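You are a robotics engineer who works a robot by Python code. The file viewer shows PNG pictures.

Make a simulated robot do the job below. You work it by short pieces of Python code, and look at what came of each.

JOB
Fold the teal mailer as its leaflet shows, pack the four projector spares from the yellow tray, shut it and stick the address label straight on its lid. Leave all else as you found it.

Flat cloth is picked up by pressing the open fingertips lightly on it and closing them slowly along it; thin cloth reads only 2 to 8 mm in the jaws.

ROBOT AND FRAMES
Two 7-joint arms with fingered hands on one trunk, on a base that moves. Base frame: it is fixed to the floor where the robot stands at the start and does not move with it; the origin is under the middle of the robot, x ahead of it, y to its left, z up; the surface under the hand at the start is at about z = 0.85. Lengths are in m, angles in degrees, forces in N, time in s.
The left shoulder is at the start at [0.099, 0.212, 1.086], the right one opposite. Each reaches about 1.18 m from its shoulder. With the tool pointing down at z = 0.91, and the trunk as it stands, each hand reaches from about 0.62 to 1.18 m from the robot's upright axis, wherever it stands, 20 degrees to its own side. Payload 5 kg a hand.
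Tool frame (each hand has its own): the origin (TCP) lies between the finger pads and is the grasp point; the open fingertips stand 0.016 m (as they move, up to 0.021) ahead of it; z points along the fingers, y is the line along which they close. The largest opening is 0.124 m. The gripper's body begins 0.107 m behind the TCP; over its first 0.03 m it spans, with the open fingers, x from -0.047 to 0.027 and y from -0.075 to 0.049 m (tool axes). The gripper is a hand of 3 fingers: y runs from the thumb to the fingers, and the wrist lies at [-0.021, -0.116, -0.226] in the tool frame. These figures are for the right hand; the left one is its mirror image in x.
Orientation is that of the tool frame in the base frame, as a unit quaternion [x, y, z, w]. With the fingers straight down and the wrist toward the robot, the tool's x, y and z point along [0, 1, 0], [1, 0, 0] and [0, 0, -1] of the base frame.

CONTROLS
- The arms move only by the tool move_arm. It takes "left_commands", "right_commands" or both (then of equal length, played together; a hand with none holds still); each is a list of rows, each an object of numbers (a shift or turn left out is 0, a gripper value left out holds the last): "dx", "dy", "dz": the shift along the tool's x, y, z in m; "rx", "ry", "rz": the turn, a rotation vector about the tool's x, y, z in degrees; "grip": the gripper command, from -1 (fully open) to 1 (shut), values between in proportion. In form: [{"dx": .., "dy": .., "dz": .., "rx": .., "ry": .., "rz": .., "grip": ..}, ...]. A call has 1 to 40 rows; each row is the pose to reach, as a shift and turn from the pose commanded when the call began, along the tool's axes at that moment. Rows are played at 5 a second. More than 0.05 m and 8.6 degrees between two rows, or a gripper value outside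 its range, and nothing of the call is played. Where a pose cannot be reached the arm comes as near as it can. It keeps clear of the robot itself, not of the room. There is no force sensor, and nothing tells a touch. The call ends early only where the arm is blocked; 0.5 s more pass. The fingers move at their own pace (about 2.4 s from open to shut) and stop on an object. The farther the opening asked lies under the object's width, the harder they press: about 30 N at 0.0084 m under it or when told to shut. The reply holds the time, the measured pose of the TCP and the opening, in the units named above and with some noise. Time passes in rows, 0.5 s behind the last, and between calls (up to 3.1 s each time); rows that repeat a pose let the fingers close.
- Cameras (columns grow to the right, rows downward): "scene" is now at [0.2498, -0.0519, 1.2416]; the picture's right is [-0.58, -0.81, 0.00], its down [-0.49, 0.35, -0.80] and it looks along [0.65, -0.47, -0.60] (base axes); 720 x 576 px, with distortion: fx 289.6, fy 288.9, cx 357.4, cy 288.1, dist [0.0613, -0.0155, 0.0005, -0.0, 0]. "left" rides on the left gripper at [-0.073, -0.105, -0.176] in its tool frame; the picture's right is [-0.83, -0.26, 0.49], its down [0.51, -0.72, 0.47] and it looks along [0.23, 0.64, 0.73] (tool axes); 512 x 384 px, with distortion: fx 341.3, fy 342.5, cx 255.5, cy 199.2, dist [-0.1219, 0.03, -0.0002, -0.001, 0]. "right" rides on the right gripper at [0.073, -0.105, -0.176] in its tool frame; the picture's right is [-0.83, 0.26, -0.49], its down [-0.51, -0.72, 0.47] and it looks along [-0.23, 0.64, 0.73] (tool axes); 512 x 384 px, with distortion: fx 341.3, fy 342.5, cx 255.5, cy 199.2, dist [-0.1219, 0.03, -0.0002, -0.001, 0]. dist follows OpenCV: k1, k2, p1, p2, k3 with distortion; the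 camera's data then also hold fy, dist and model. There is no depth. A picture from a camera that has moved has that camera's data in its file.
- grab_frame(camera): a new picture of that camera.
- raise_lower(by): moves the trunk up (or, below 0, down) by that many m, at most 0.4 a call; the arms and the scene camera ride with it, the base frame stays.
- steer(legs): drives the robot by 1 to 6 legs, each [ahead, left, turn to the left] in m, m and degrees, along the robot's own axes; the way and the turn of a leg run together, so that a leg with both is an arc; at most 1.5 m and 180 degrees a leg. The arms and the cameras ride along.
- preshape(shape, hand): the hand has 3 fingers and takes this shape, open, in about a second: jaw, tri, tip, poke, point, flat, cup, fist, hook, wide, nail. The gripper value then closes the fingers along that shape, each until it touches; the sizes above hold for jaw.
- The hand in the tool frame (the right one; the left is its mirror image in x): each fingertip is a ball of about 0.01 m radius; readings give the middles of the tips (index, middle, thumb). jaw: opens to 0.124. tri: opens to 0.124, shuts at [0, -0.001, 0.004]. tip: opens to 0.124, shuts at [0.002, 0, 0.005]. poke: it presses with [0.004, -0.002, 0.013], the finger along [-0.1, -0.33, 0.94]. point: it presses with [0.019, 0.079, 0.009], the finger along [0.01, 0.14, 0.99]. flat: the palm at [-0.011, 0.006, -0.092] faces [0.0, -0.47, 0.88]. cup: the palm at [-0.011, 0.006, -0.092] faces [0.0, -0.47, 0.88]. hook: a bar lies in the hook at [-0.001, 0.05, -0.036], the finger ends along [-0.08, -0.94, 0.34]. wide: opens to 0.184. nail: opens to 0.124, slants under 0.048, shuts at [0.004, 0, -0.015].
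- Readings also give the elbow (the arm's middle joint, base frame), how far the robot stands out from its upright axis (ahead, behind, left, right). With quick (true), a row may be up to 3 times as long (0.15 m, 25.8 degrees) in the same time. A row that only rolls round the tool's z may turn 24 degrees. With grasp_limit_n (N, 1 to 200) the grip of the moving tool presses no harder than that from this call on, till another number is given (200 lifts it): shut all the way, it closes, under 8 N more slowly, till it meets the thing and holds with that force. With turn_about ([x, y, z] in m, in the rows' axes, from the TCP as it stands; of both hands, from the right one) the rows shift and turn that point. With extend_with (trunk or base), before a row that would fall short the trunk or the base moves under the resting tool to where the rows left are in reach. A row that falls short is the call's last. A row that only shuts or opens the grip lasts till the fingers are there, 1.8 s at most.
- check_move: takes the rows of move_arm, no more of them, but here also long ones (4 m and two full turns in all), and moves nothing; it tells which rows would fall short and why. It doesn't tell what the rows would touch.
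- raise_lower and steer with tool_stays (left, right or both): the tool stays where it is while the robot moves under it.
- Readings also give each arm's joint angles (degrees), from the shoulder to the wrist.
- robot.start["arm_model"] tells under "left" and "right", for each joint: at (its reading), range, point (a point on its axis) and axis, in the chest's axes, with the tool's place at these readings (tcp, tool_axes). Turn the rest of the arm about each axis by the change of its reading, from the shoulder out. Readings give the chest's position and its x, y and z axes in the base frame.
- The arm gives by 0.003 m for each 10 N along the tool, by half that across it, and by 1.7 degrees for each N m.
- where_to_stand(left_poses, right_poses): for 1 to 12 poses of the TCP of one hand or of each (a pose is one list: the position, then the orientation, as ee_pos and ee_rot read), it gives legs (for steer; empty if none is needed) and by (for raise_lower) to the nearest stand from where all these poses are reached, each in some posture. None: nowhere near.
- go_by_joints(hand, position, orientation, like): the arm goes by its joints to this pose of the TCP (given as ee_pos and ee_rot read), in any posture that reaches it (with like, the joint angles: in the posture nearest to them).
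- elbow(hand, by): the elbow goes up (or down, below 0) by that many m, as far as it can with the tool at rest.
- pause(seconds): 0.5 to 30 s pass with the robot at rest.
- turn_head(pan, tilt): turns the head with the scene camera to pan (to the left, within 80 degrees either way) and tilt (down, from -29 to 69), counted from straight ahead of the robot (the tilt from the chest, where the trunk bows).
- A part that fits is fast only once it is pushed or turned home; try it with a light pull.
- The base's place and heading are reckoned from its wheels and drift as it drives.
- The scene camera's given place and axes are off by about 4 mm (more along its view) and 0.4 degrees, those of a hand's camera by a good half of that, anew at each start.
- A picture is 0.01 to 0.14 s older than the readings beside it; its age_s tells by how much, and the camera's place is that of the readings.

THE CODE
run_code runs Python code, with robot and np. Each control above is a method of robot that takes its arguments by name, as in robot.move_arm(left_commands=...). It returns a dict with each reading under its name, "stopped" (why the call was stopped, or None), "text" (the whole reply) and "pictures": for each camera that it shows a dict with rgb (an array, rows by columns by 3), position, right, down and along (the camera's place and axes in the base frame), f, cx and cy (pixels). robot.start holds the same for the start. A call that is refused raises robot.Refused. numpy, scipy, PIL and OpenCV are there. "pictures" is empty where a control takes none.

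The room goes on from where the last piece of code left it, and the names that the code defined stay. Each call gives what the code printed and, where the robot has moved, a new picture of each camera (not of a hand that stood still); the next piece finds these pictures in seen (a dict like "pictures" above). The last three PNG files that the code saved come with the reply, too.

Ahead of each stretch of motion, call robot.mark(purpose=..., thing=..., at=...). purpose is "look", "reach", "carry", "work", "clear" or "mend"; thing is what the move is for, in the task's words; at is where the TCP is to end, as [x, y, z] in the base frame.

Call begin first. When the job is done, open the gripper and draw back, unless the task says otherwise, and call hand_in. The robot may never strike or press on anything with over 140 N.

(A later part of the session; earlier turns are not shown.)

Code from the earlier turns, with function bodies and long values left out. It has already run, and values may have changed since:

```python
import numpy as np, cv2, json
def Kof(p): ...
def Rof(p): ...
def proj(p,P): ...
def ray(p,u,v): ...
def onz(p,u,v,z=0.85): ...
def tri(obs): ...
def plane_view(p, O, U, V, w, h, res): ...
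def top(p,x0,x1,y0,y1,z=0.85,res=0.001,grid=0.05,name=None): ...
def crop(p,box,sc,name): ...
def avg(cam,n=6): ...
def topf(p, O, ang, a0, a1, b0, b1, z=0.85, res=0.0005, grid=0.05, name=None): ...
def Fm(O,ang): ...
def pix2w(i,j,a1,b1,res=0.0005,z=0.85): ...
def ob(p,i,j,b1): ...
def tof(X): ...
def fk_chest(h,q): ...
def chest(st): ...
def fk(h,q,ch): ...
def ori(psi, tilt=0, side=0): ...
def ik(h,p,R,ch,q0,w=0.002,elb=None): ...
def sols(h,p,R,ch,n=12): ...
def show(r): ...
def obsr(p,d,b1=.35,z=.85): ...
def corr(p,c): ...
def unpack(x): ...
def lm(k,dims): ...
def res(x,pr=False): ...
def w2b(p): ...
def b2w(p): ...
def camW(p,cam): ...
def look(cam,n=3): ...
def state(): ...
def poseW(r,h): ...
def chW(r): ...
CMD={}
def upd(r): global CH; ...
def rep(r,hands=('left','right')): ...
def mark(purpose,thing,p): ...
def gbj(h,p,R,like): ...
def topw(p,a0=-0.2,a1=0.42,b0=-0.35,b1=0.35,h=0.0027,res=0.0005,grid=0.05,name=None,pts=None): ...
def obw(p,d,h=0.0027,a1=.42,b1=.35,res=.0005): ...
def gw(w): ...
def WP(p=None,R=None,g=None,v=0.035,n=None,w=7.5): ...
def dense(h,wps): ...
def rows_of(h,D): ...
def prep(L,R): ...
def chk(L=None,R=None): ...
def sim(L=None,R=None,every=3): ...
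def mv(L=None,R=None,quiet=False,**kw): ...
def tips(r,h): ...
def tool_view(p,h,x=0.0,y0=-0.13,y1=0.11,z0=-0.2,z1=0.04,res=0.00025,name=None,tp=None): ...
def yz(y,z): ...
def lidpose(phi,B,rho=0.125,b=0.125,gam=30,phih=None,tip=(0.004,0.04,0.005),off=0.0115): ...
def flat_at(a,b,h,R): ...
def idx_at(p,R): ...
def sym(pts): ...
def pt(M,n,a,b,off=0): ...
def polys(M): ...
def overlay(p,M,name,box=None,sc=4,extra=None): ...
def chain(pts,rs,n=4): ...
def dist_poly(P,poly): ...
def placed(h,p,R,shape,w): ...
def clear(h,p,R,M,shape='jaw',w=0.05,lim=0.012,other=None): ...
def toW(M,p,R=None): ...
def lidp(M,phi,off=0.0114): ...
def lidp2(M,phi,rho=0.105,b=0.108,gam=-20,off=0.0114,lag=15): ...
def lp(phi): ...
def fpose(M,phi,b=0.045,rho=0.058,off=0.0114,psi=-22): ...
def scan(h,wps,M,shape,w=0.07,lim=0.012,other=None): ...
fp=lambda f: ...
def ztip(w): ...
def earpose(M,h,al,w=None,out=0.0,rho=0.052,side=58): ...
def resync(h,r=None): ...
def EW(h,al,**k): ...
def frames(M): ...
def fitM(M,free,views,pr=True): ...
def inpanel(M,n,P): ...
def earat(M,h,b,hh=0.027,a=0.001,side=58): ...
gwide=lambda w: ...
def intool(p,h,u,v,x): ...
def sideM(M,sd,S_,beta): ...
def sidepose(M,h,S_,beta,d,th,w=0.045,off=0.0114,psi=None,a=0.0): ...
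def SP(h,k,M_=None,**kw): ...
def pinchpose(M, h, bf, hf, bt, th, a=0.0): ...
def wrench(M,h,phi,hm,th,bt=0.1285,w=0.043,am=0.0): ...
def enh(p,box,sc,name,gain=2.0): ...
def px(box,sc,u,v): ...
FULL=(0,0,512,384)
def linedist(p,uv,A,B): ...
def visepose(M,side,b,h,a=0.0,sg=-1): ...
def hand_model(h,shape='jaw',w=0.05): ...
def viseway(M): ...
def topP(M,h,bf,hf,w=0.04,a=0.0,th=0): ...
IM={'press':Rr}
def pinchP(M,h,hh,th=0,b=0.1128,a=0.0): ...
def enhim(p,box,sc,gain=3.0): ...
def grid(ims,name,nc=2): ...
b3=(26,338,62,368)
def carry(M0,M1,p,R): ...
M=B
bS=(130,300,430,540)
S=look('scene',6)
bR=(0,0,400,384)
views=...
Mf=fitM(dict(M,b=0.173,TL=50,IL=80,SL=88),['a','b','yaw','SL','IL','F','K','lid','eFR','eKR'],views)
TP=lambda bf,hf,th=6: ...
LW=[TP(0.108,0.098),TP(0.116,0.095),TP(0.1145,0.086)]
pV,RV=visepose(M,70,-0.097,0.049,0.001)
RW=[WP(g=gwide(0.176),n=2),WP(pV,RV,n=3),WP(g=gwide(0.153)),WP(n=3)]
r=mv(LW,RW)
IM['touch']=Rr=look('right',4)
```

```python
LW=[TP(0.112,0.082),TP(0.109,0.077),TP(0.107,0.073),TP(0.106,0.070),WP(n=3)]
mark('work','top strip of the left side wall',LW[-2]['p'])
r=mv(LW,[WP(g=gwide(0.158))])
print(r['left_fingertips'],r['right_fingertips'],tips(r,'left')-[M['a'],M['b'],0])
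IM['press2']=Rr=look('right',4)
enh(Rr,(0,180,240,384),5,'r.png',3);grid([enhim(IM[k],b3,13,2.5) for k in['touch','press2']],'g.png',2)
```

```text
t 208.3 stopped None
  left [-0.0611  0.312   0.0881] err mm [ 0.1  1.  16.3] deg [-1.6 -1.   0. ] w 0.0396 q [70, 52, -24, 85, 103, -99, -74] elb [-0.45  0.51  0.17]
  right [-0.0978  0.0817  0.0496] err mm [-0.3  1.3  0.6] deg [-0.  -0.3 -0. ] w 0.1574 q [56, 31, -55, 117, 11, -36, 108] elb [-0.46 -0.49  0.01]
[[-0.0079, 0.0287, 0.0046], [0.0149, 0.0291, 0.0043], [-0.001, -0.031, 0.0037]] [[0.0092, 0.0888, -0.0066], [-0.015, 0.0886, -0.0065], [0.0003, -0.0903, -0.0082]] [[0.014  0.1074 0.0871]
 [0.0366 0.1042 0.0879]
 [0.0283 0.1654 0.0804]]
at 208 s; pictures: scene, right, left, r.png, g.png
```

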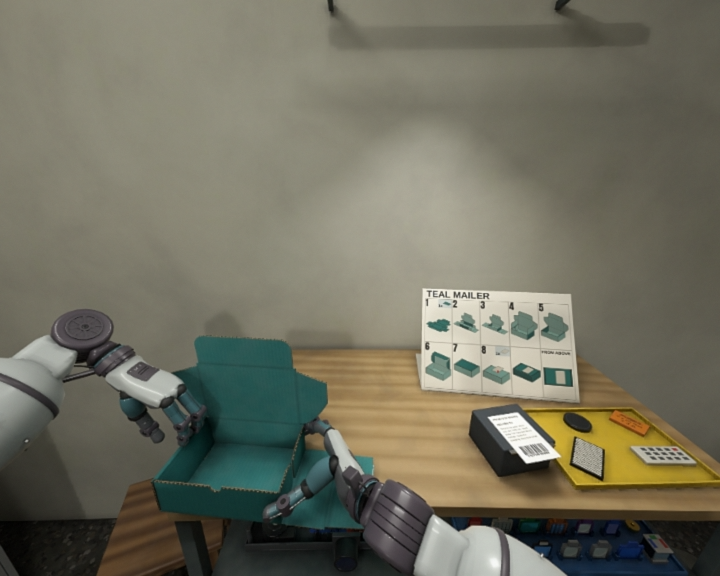

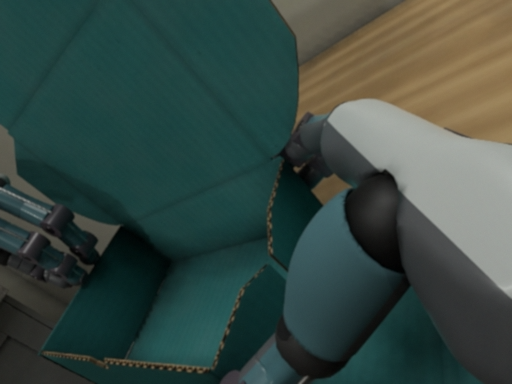

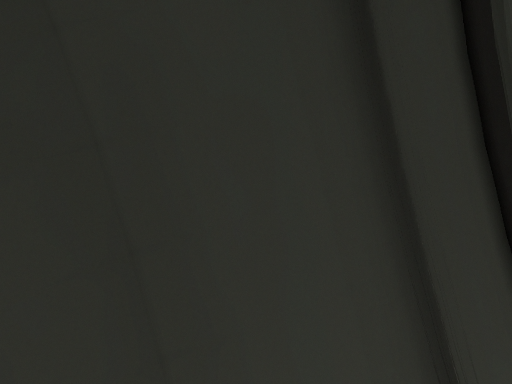

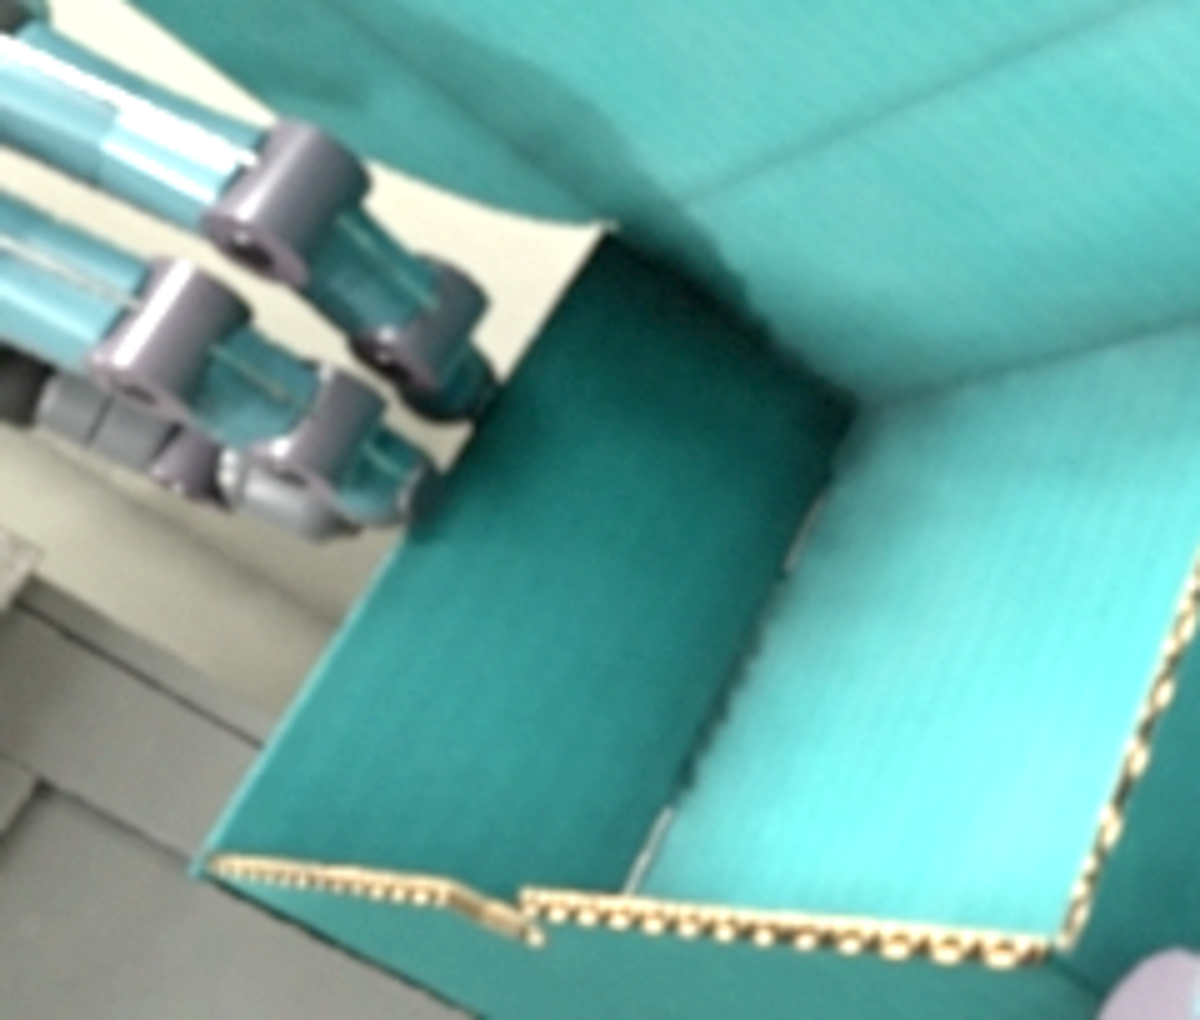

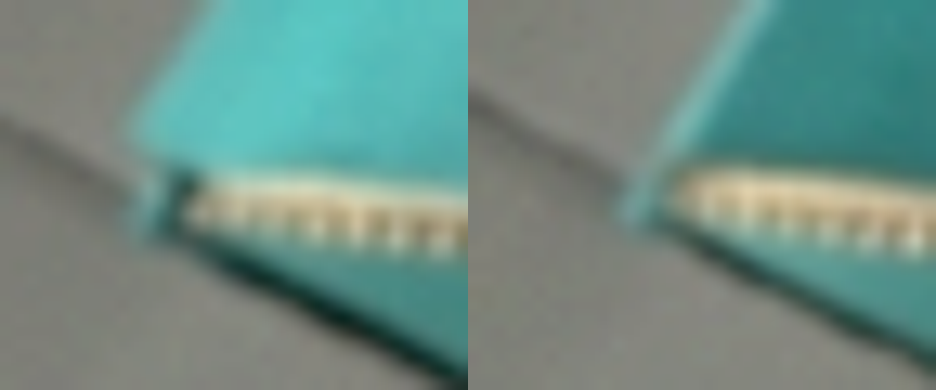

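```python
Rr=look('right',8);S=look('scene',8)
enh(Rr,(110,250,190,365),10,'r.png',4)
views=[(Rr,(0,180,240,384),5,[('F',-0.1465,0.113,208,865),('F',-0.1465,-0.113,1065,945),('SL',-0.076,0.19,195,875),('K',0.1485,0.108,612,226)])]
Mf=fitM(dict(M,F=92,K=92),['a','b','yaw'],views)
print('seen: corner',px((0,180),5,857,403),'tabs',px((0,180),5,808,535),px((0,180),5,668,810))
for T_,I_ in[(90,90),(88,87),(85,85),(80,85),(80,90),(80,95)]:
    m=dict(Mf,TL=T_,IL=I_)
    P=np.array([pt(m,'IL',0.0686,0.2675,-0.0014),pt(m,'IL',0.0395,0.269,-0.001),pt(m,'IL',-0.028,0.269,-0.001)])
    print(T_,I_,proj(Rr,P).round(1).tolist())
overlay(S,dict(M,F=92,K=92),'s.png',box=(135,400,330,535),sc=7)
```

```text
{'a': -0.0869, 'b': 0.1763, 'yaw': -7.0, 'K': 92, 'lid': 0, 'wL': 2.0, 'SL': 90, 'F': 92, 'eFL': 90, 'eKL': 90, 'eFR': 95, 'eKR': 93, 'TL': 90, 'IL': 90} res [ 2.6 -0.9 -0.2 -0.1 -0.   1.3  0.3  1.5]
seen: corner (170.9, 260.1) tabs (161.1, 286.5) (133.1, 341.5)
90 90 [[167.6, 264.6], [157.9, 286.4], [130.3, 342.5]]
88 87 [[170.2, 263.5], [160.5, 285.6], [132.9, 342.3]]
85 85 [[172.5, 262.1], [162.8, 284.4], [135.0, 341.8]]
80 85 [[174.2, 260.4], [164.6, 282.9], [136.5, 340.9]]
80 90 [[172.1, 261.9], [162.4, 284.2], [134.5, 341.5]]
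80 95 [[169.6, 263.1], [159.9, 285.2], [132.1, 341.9]]
s.png box (135, 400, 330, 535) sc 7
at 208 s; pictures: r.png, s.png
```

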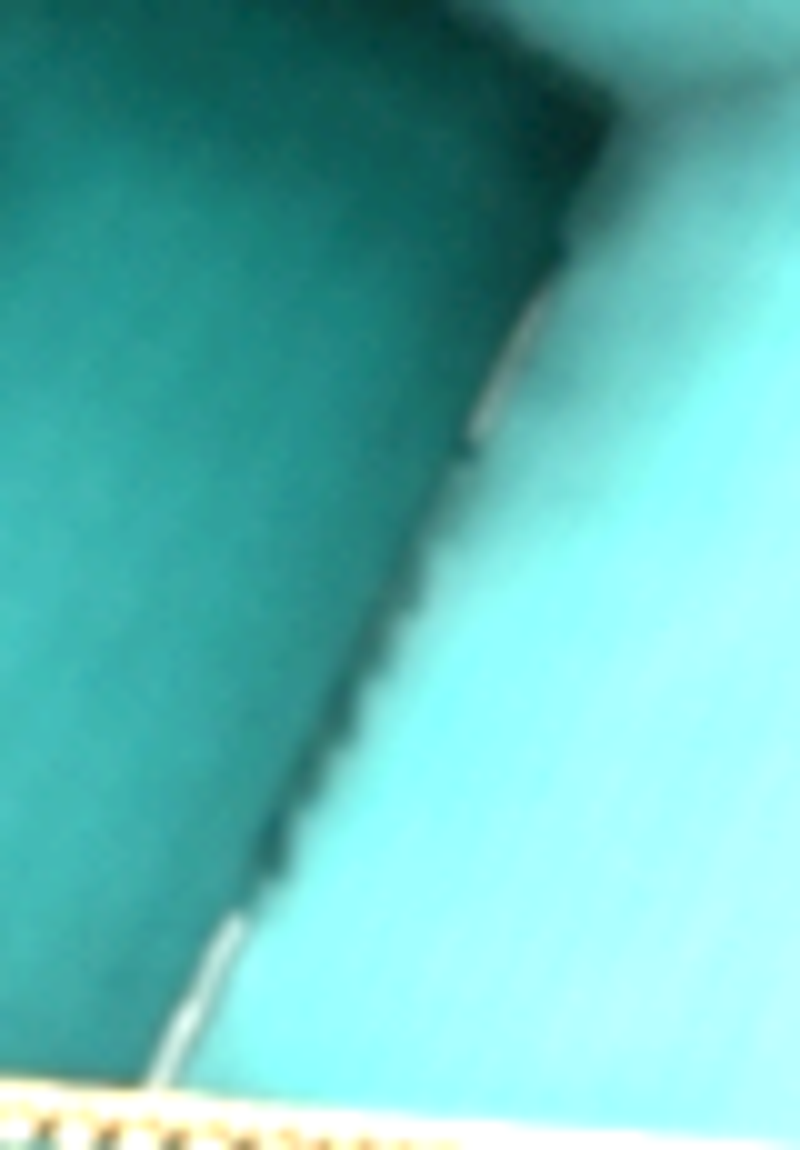

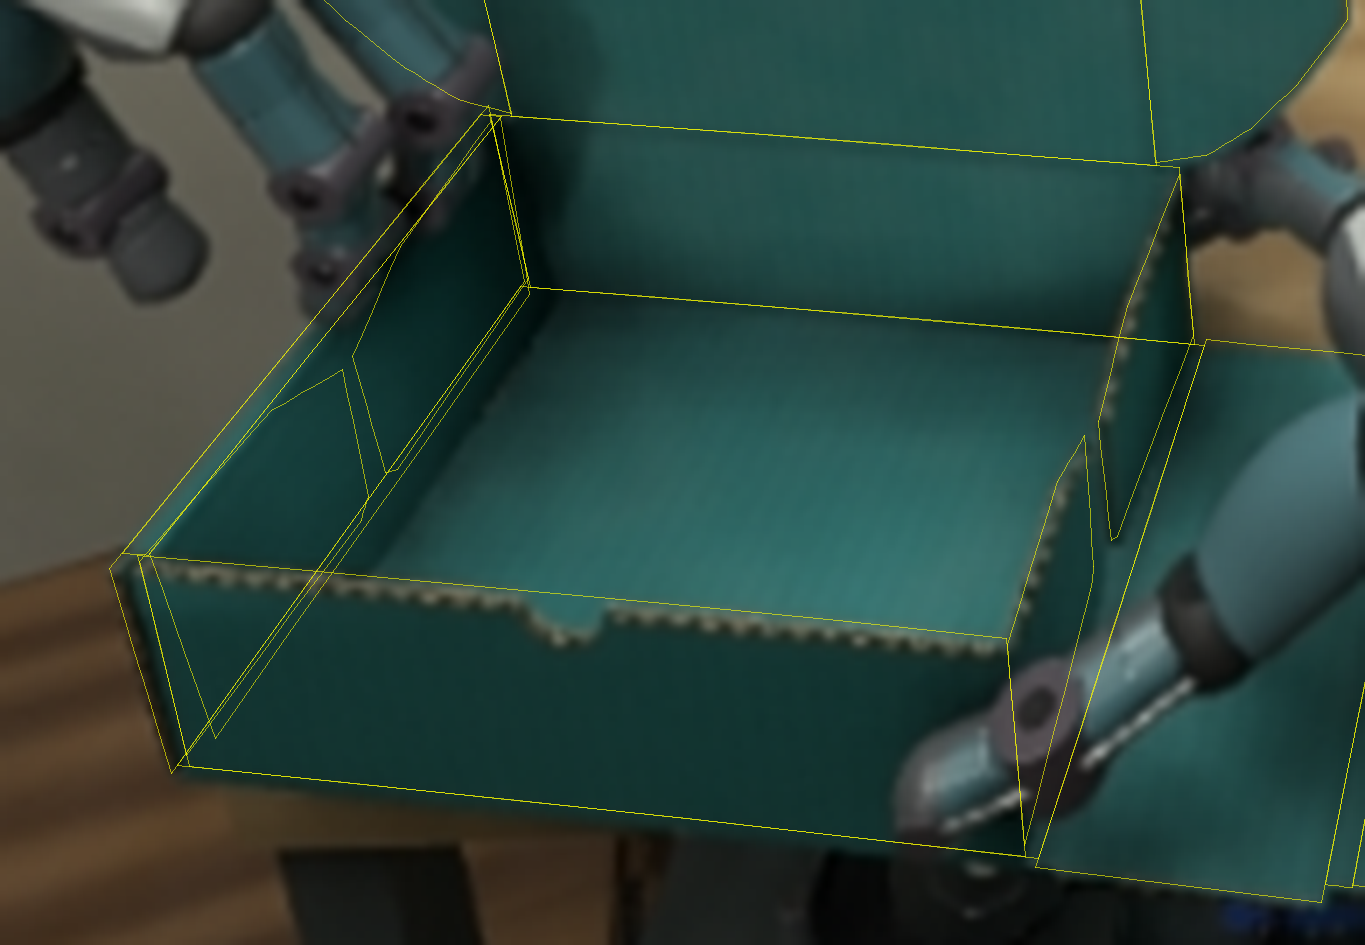

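```python
M.update(a=-0.0875,b=0.176,yaw=-7.1,F=91,K=91)
TP=lambda bf,hf,th=6,a=0.0:WP(*topP(M,'left',bf,hf,0.04,a=a,th=th),g=gwide(0.04))
pd,Rd=pinchP(M,'left',0.021,4,b=0.1125,a=0.0)
LW=[TP(0.106,0.094,a=0.012),TP(0.088,0.090,a=0.008),TP(0.072,0.058,a=0.003),TP(0.070,0.036),WP(*pinchP(M,'left',0.026,5,b=0.105),g=gwide(0.026),n=2),WP(pd,Rd,gwide(0.006),n=3),WP(n=5)]
chk(LW)
mark('work','left inner side wall',pd)
r=mv(LW)
print(r['left_fingertips'],r['right_fingertips'],tips(r,'left')-[M['a'],M['b'],0])
IM['pinch5']=Rr=look('right',6)
bx=(110,250,190,365)
enh(Rr,bx,10,'r.png',4);grid([enhim(IM[k],b3,13,2.5) for k in['pinch5','press2']],'g.png',2)
```

```text
15 rows: every row is in reach
left fingertips at the last pose, as now bent (base frame): [[0.732, 0.09, 0.871], [0.752, 0.079, 0.872], [0.765, 0.14, 0.868]]
t 211.8 stopped None
  left [-0.0771  0.2889  0.0245] err mm [-0.1  0.6  0.5] deg [-0.1  0.2 -0.1] w 0.0101 q [64, 51, -26, 89, 99, -95, -73] elb [-0.46  0.51  0.14]
  right [-0.095   0.0827  0.0479] err mm [ 2.5  2.4 -1.1] deg [-0.1 -0.3  0. ] w 0.1581 q [56, 30, -55, 117, 11, -36, 108] elb [-0.46 -0.49  0.02]
[[-0.0093, 0.0136, 0.0035], [0.0166, 0.012, 0.0044], [-0.0015, -0.0108, 0.0018]] [[0.0092, 0.0888, -0.0066], [-0.015, 0.0886, -0.0065], [0.0003, -0.0903, -0.0082]] [[-0.0006  0.1004  0.022 ]
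 [ 0.0253  0.0986  0.0209]
 [ 0.0102  0.1237  0.0219]]
at 212 s; pictures: scene, left, r.png, g.png
```

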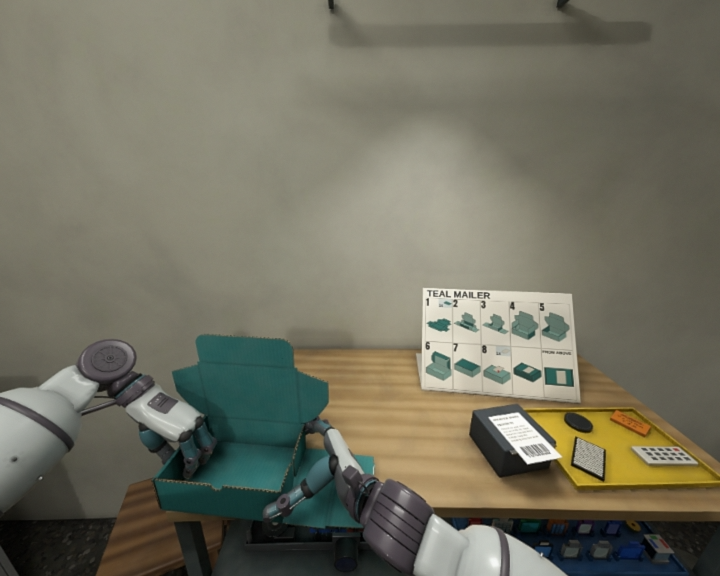

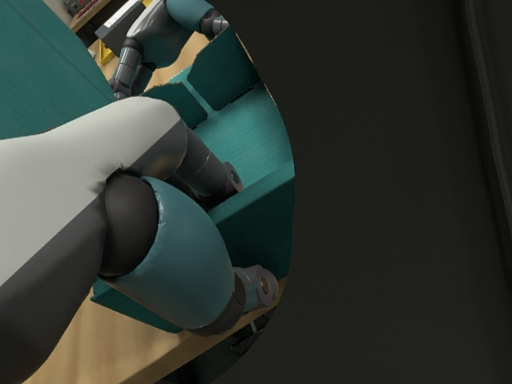

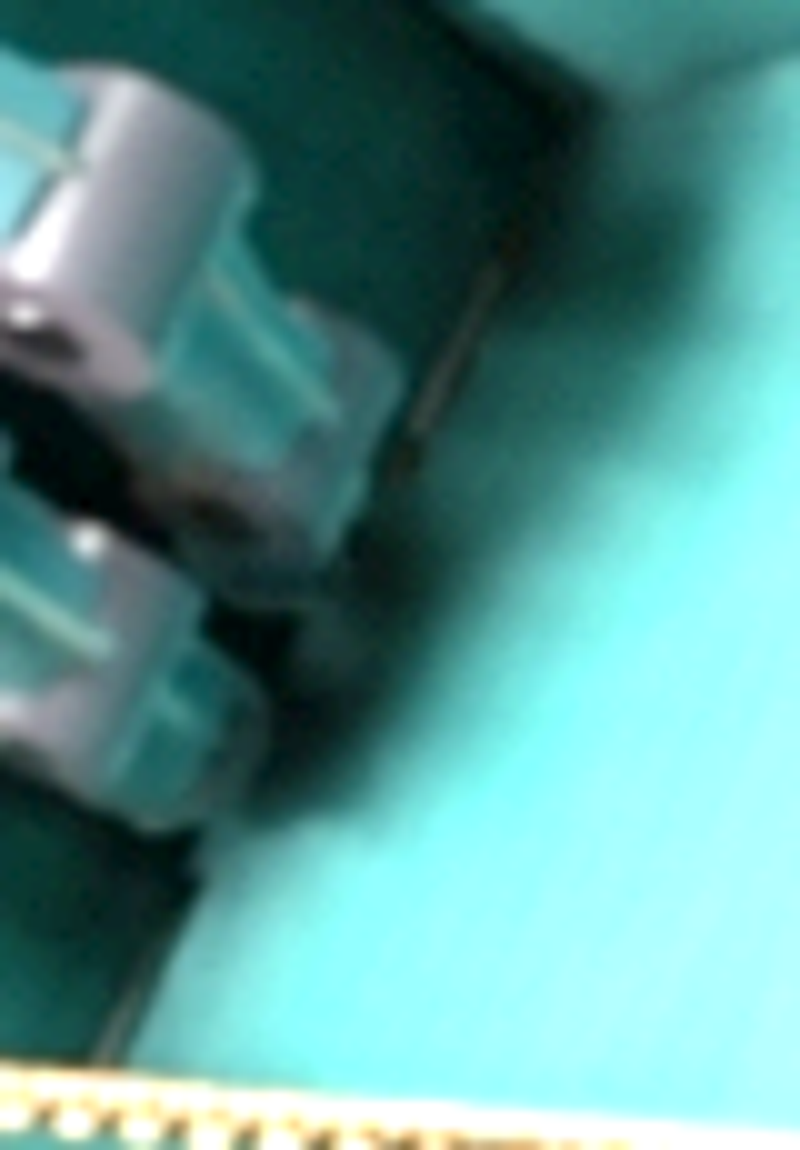

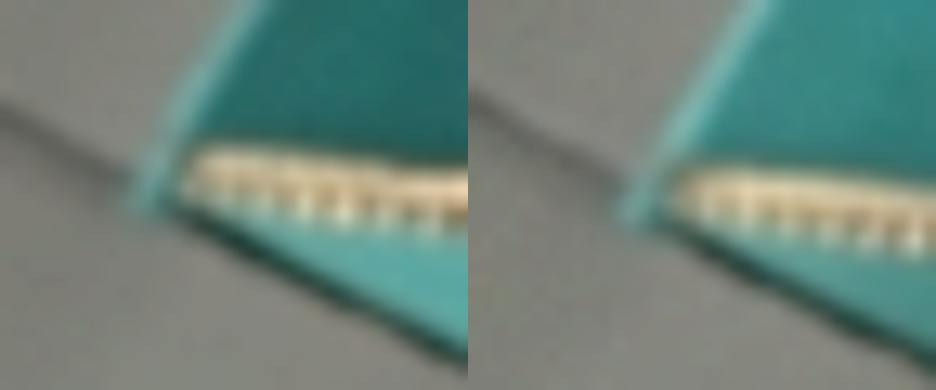

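```python
mark('clear','left inner side wall',CMD['left'][0])
r=mv([WP(g=gwide(0.014)),WP(n=1),WP(g=gwide(0.022)),WP(g=gwide(0.036)),WP(n=1)])
print(r['left_fingertips'],tips(r,'left')-[M['a'],M['b'],0])
IM['rel5']=Rr=look('right',6)
enh(Rr,bx,10,'r.png',4);grid([enhim(IM[k],b3,13,2.5) for k in['pinch5','rel5']],'g.png',2)
```

```text
t 213.9 stopped None
  left [-0.0771  0.2889  0.0246] err mm [-0.1  0.6  0.6] deg [-0.3  0.2 -0.2] w 0.0337 q [64, 51, -26, 89, 99, -95, -73] elb [-0.46  0.51  0.14]
  right [-0.095   0.0827  0.0479] err mm [ 2.5  2.4 -1.1] deg [-0.1 -0.3  0. ] w 0.1581 q [56, 30, -55, 117, 11, -36, 108] elb [-0.46 -0.49  0.02]
[[-0.0088, 0.0271, 0.0053], [0.0154, 0.0274, 0.0049], [-0.0001, -0.0288, 0.0041]] [[-0.0018  0.0868  0.0214]
 [ 0.0221  0.0835  0.0217]
 [ 0.0139  0.1411  0.0184]]
at 214 s; pictures: scene, left, r.png, g.png
```

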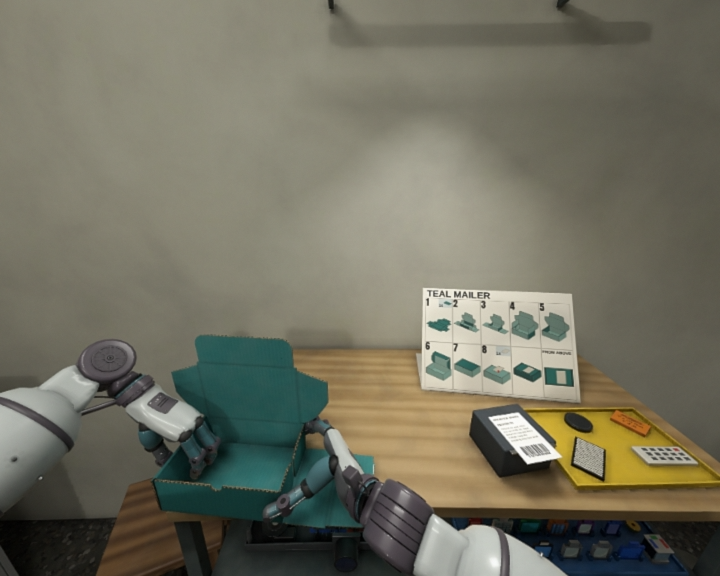

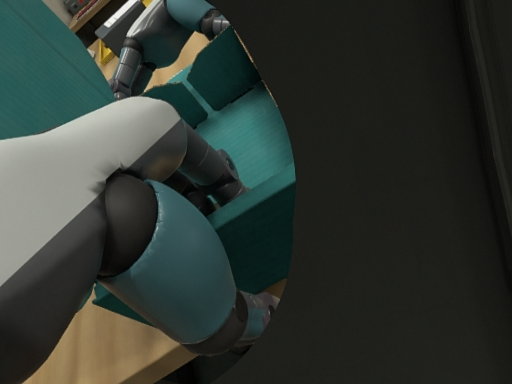

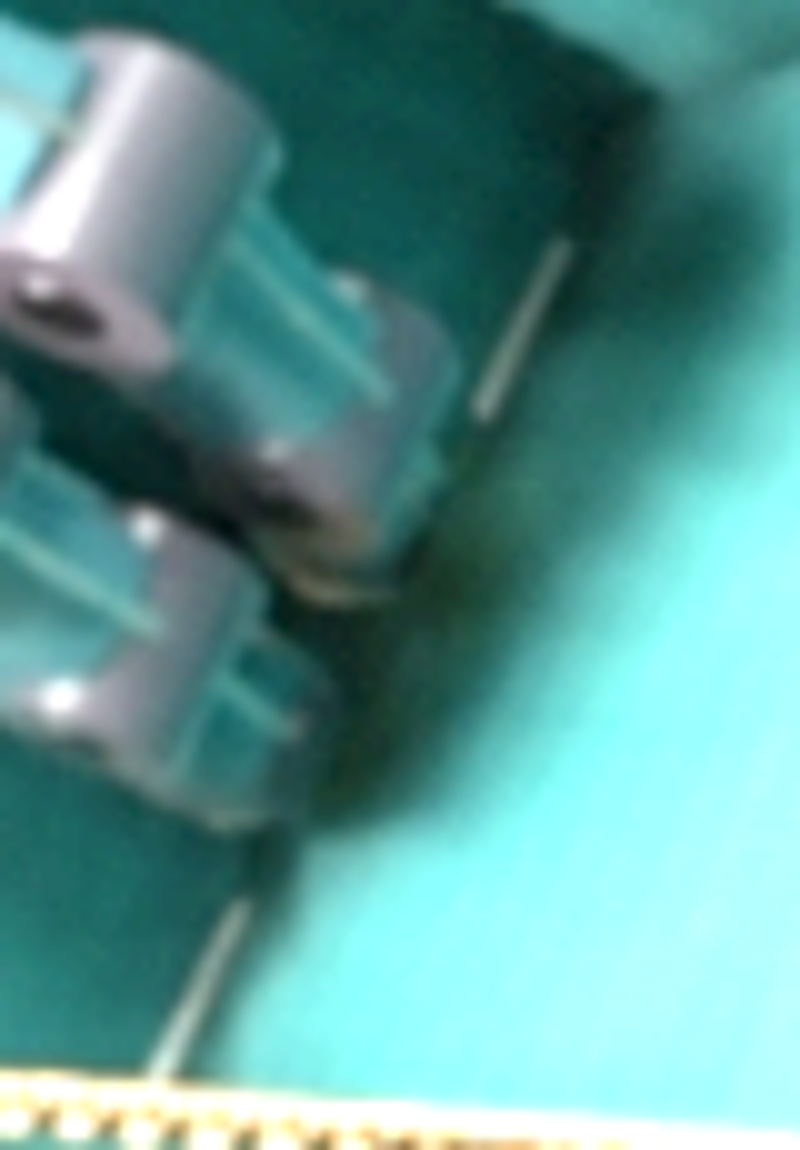

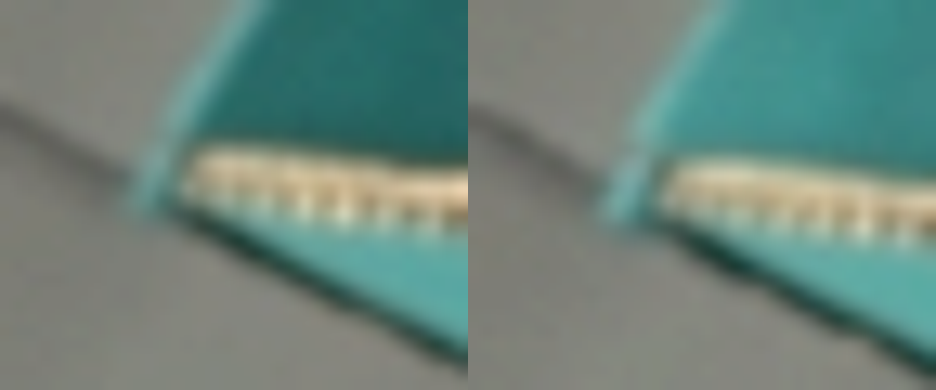

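```python
TPk=lambda bf,hf,th=12,a=0.0:WP(*topP(M,'left',bf,hf,0.04,a=a,th=th),g=gwide(0.04))
def footP(M,bi,hi,side=36,a=0.0,w=0.012,sg=1):
    c,R=toW(M,[a,sg*bi,hi],ori(0,0,sg*side));return c-R@[sg*0.009,w/2+0.01,0.005],R
LW=[TPk(0.072,0.026,5),TPk(0.072,0.06,8),TPk(0.086,0.09,10,0.005),TPk(0.108,0.097,12,0.01),TPk(0.1135,0.094,12,0.012),TPk(0.111,0.081,12,0.012)]
Q=lambda p,s:toW(M,p,ori(0,0,s))
RW=[WP(g=gwide(0.172),n=1),WP(*Q([0,-0.135,0.060],68),g=gwide(0.172),n=2),WP(*Q([-0.006,-0.145,0.095],60),g=gwide(0.10)),WP(*Q([-0.012,-0.105,0.118],50),g=gwide(0.03)),WP(*Q([-0.012,-0.04,0.112],42),g=gwide(0.012)),WP(*Q([-0.008,0.015,0.07],37),g=gwide(0.012)),WP(*footP(M,0.062,0.031,a=0.012),g=gwide(0.012))]
Mo=dict(M,TL=70,IL=91)
dl=dense('left',LW)
for i,(p,R,g) in enumerate(dense('right',RW+[WP(*footP(M,0.1,0.031,a=0.012))])):
    o=placed('left',*dl[min(i,len(dl)-1)][:2],'wide',0.04)
    c=clear('right',p,R,Mo,'wide',min((1-g)*0.092,0.184),0.008,o)
    print(i,p.round(3),round((1-g)*0.092,3),c)
chk(LW,RW+[WP(*footP(M,0.1,0.031,a=0.012))])
```

```text
0 [-0.097  0.08   0.049] 0.172 [('index', 'K', 2), ('index', 'eKR', 2), ('index', 'wR', 2)]
1 [-0.101  0.061  0.054] 0.172 [('index', 'wR', 8)]
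2 [-0.104  0.042  0.06 ] 0.172 []
3 [-0.108  0.037  0.078] 0.136 [('index', 'wR', -5)]
4 [-0.111  0.033  0.095] 0.1 [('index', 'wR', 2)]
5 [-0.112  0.053  0.106] 0.065 []
6 [-0.112  0.073  0.118] 0.03 []
7 [-0.108  0.106  0.115] 0.021 []
8 [-0.104  0.138  0.112] 0.012 []
9 [-0.099  0.165  0.091] 0.012 []
10 [-0.094  0.192  0.07 ] 0.012 []
11 [-0.089  0.21   0.05 ] 0.012 []
12 [-0.085  0.228  0.03 ] 0.012 [('middle', 'base', 4), ('middle', 'table', 6)]
13 [-0.083  0.247  0.03 ] 0.012 [('index', 'IL', 1), ('middle', 'base', 4), ('middle', 'table', 6), ('thumb', 'IL', 7)]
14 [-0.08   0.266  0.03 ] 0.012 [('index', 'eKL', 2), ('index', 'SL', 5), ('index', 'IL', -10), ('index', 'o_middle', 18), ('middle', 'base', 4), ('middle', 'IL', -3), ('middle', 'table', 6), ('thumb', 'IL', -11)]
15 rows: every row is in reach
left fingertips at the last pose, as now bent (base frame): [[0.755, 0.112, 0.93], [0.777, 0.1, 0.931], [0.787, 0.158, 0.92]]
right fingertips at the last pose, as now bent (base frame): [[0.822, 0.056, 0.891], [0.815, 0.039, 0.876], [0.659, 0.128, 0.886]]
at 214 s; pictures: scene
```

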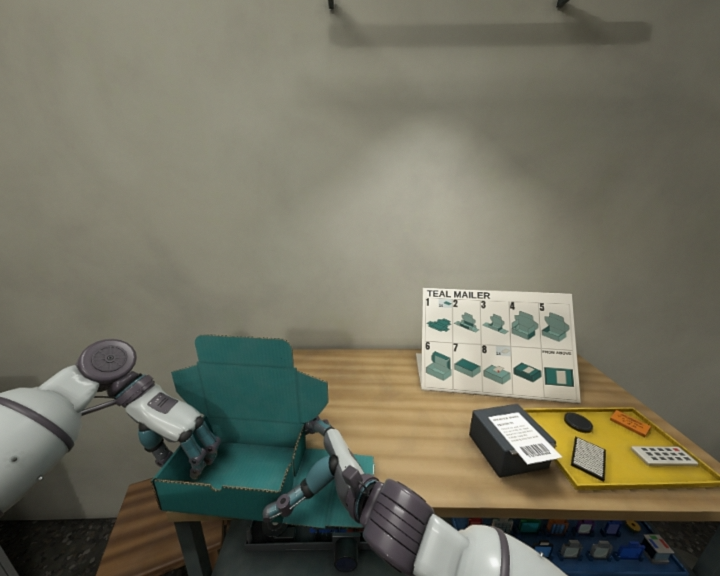

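```python
gc=gwide(0.012)
RW=[WP(g=gwide(0.170),n=1),WP(*Q([0,-0.138,0.055],69),g=gwide(0.170),n=2),WP(*Q([-0.012,-0.148,0.058],67),g=gc,n=1),WP(*Q([-0.03,-0.152,0.066],64),g=gc,n=2),WP(*Q([-0.03,-0.145,0.097],58),g=gc),WP(*Q([-0.022,-0.105,0.118],50),g=gc,n=2),WP(*Q([-0.014,-0.04,0.112],42),g=gc,n=3),WP(*Q([-0.008,0.015,0.07],37),g=gc,n=3),WP(*footP(M,0.060,0.031,a=0.012),g=gc)]
w=0.158
for i,(p,R,g) in enumerate(dense('right',RW)):
    w+=np.clip((1-g)*0.092-w,-0.013,0.013) if i>0 else 0
    c=clear('right',p,R,Mo,'wide',w,0.008)
    if c: print(i,p.round(3),round(w,3),c)
mark('reach','left inner side wall',RW[-1]['p'])
r=mv(LW,RW)
print(r['left_fingertips'],r['right_fingertips'],tips(r,'left')-[M['a'],M['b'],0])
IM['in']=Rr=look('right',4)
overlay(Rr,Mo,'r.png',box=FULL,sc=2.7)
```

```text
0 [-0.097  0.08   0.049] 0.158 [('index', 'K', -4), ('index', 'lid', 4), ('index', 'eKR', -4), ('index', 'wR', 1), ('middle', 'K', 6), ('middle', 'eKR', 7), ('thumb', 'F', 1), ('thumb', 'eFR', 1)]
16 [-0.085  0.226  0.03 ] 0.012 [('middle', 'base', 4), ('middle', 'table', 6)]
t 218.5 stopped None
  left [-0.0626  0.3172  0.085 ] err mm [-1.   1.9  5.3] deg [-0.4 -0.1  0. ] w 0.039 q [68, 51, -23, 83, 107, -100, -75] elb [-0.45  0.51  0.17]
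  right [-0.0848  0.2264  0.0312] err mm [0.5 0.5 1.4] deg [ 0.1 -0.1  0.1] w 0.0101 q [78, 10, -71, 105, 15, -75, 100] elb [-0.3  -0.33  0.08]
[[-0.0092, 0.0299, 0.0048], [0.0146, 0.029, 0.0039], [-0.0001, -0.0324, 0.0036]] [[0.008, 0.0148, 0.005], [-0.0164, 0.0158, 0.0047], [0.0001, -0.0171, 0.0043]] [[0.0121 0.1123 0.0867]
 [0.0358 0.1104 0.0874]
 [0.0286 0.1718 0.0746]]
r.png box (0, 0, 512, 384) sc 2.7
at 219 s; pictures: scene, right, left, r.png
```

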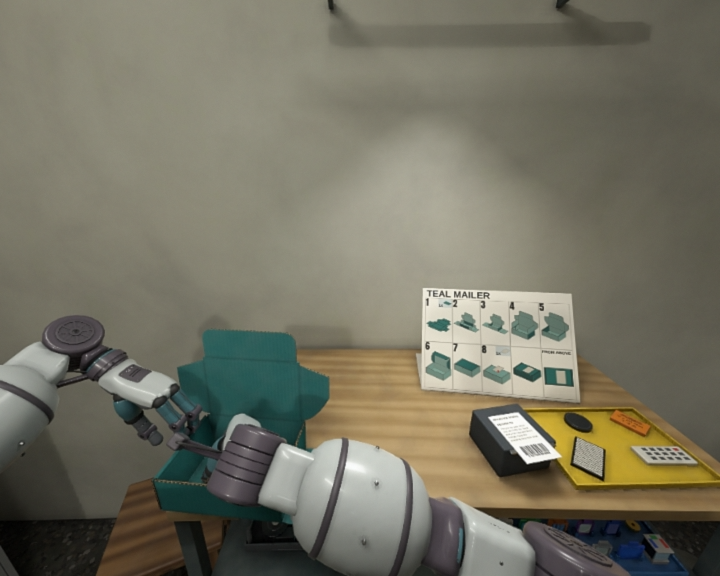

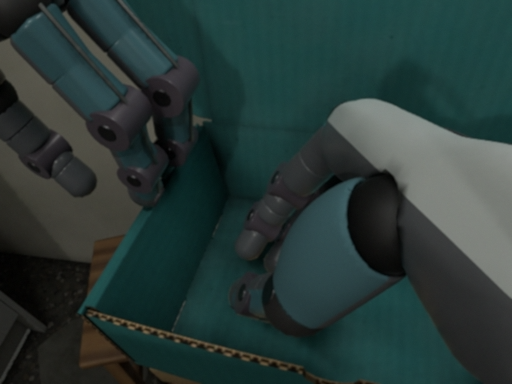

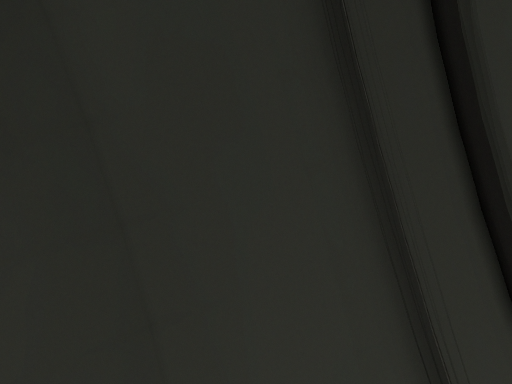

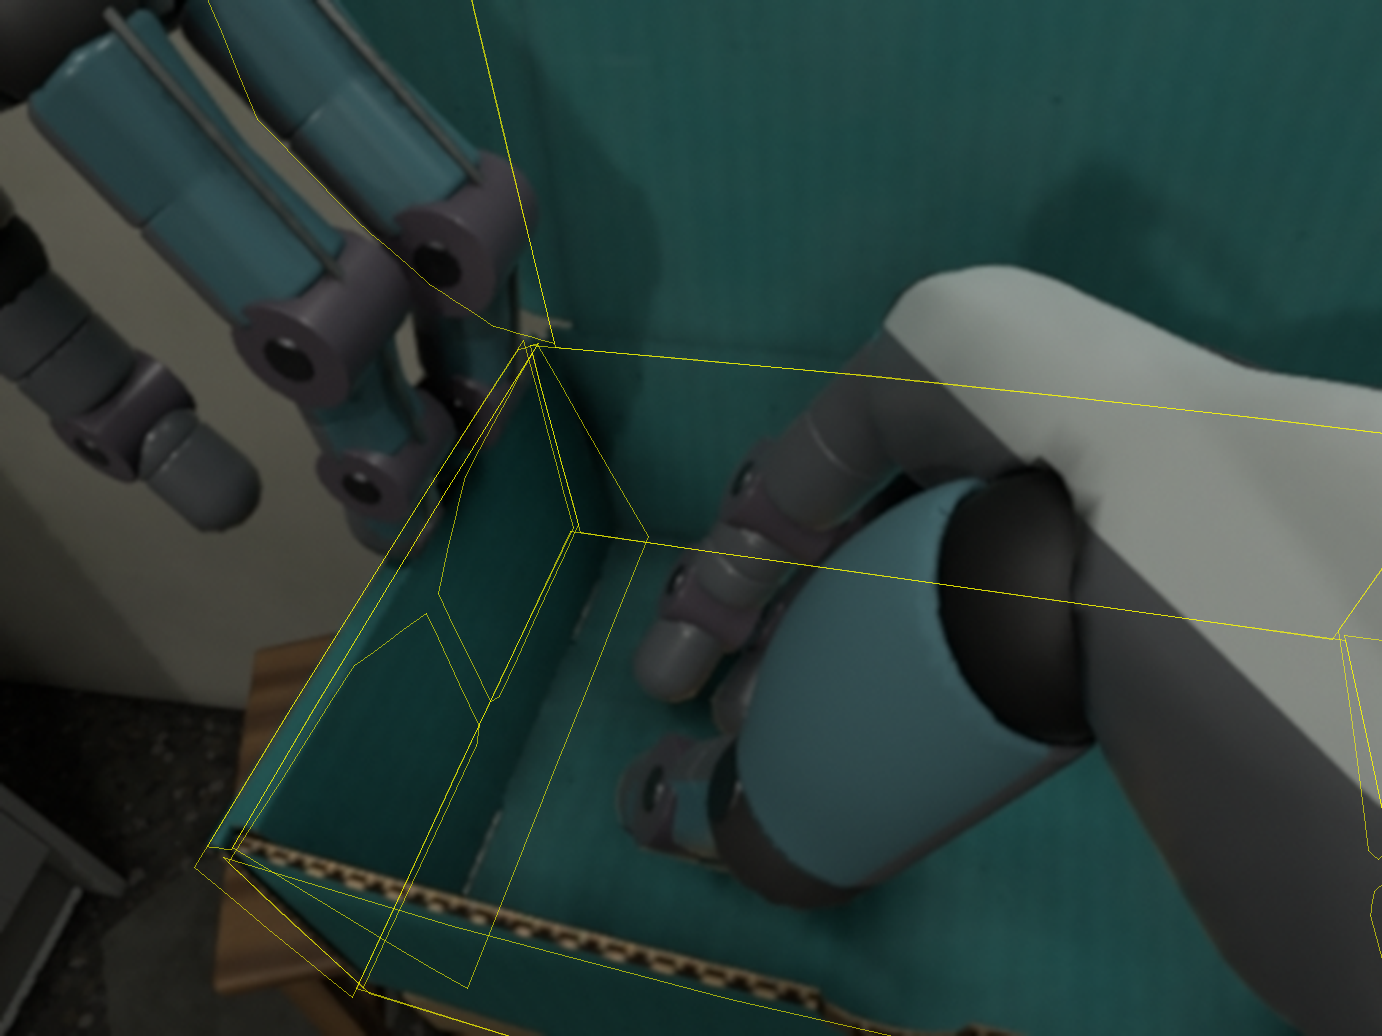

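```python
IM['in']=Rr=look('right',10)
b4=(150,185,250,345)
enh(Rr,b4,8,'r.png',4);enh(Rr,(0,60,400,384),3.4,'r2.png',2.5)
S=look('scene',4);overlay(S,Mo,'s.png',box=bS,sc=4.6)
```

```text
s.png box (130, 300, 430, 540) sc 4.6
at 219 s; pictures: r.png, r2.png, s.png
```

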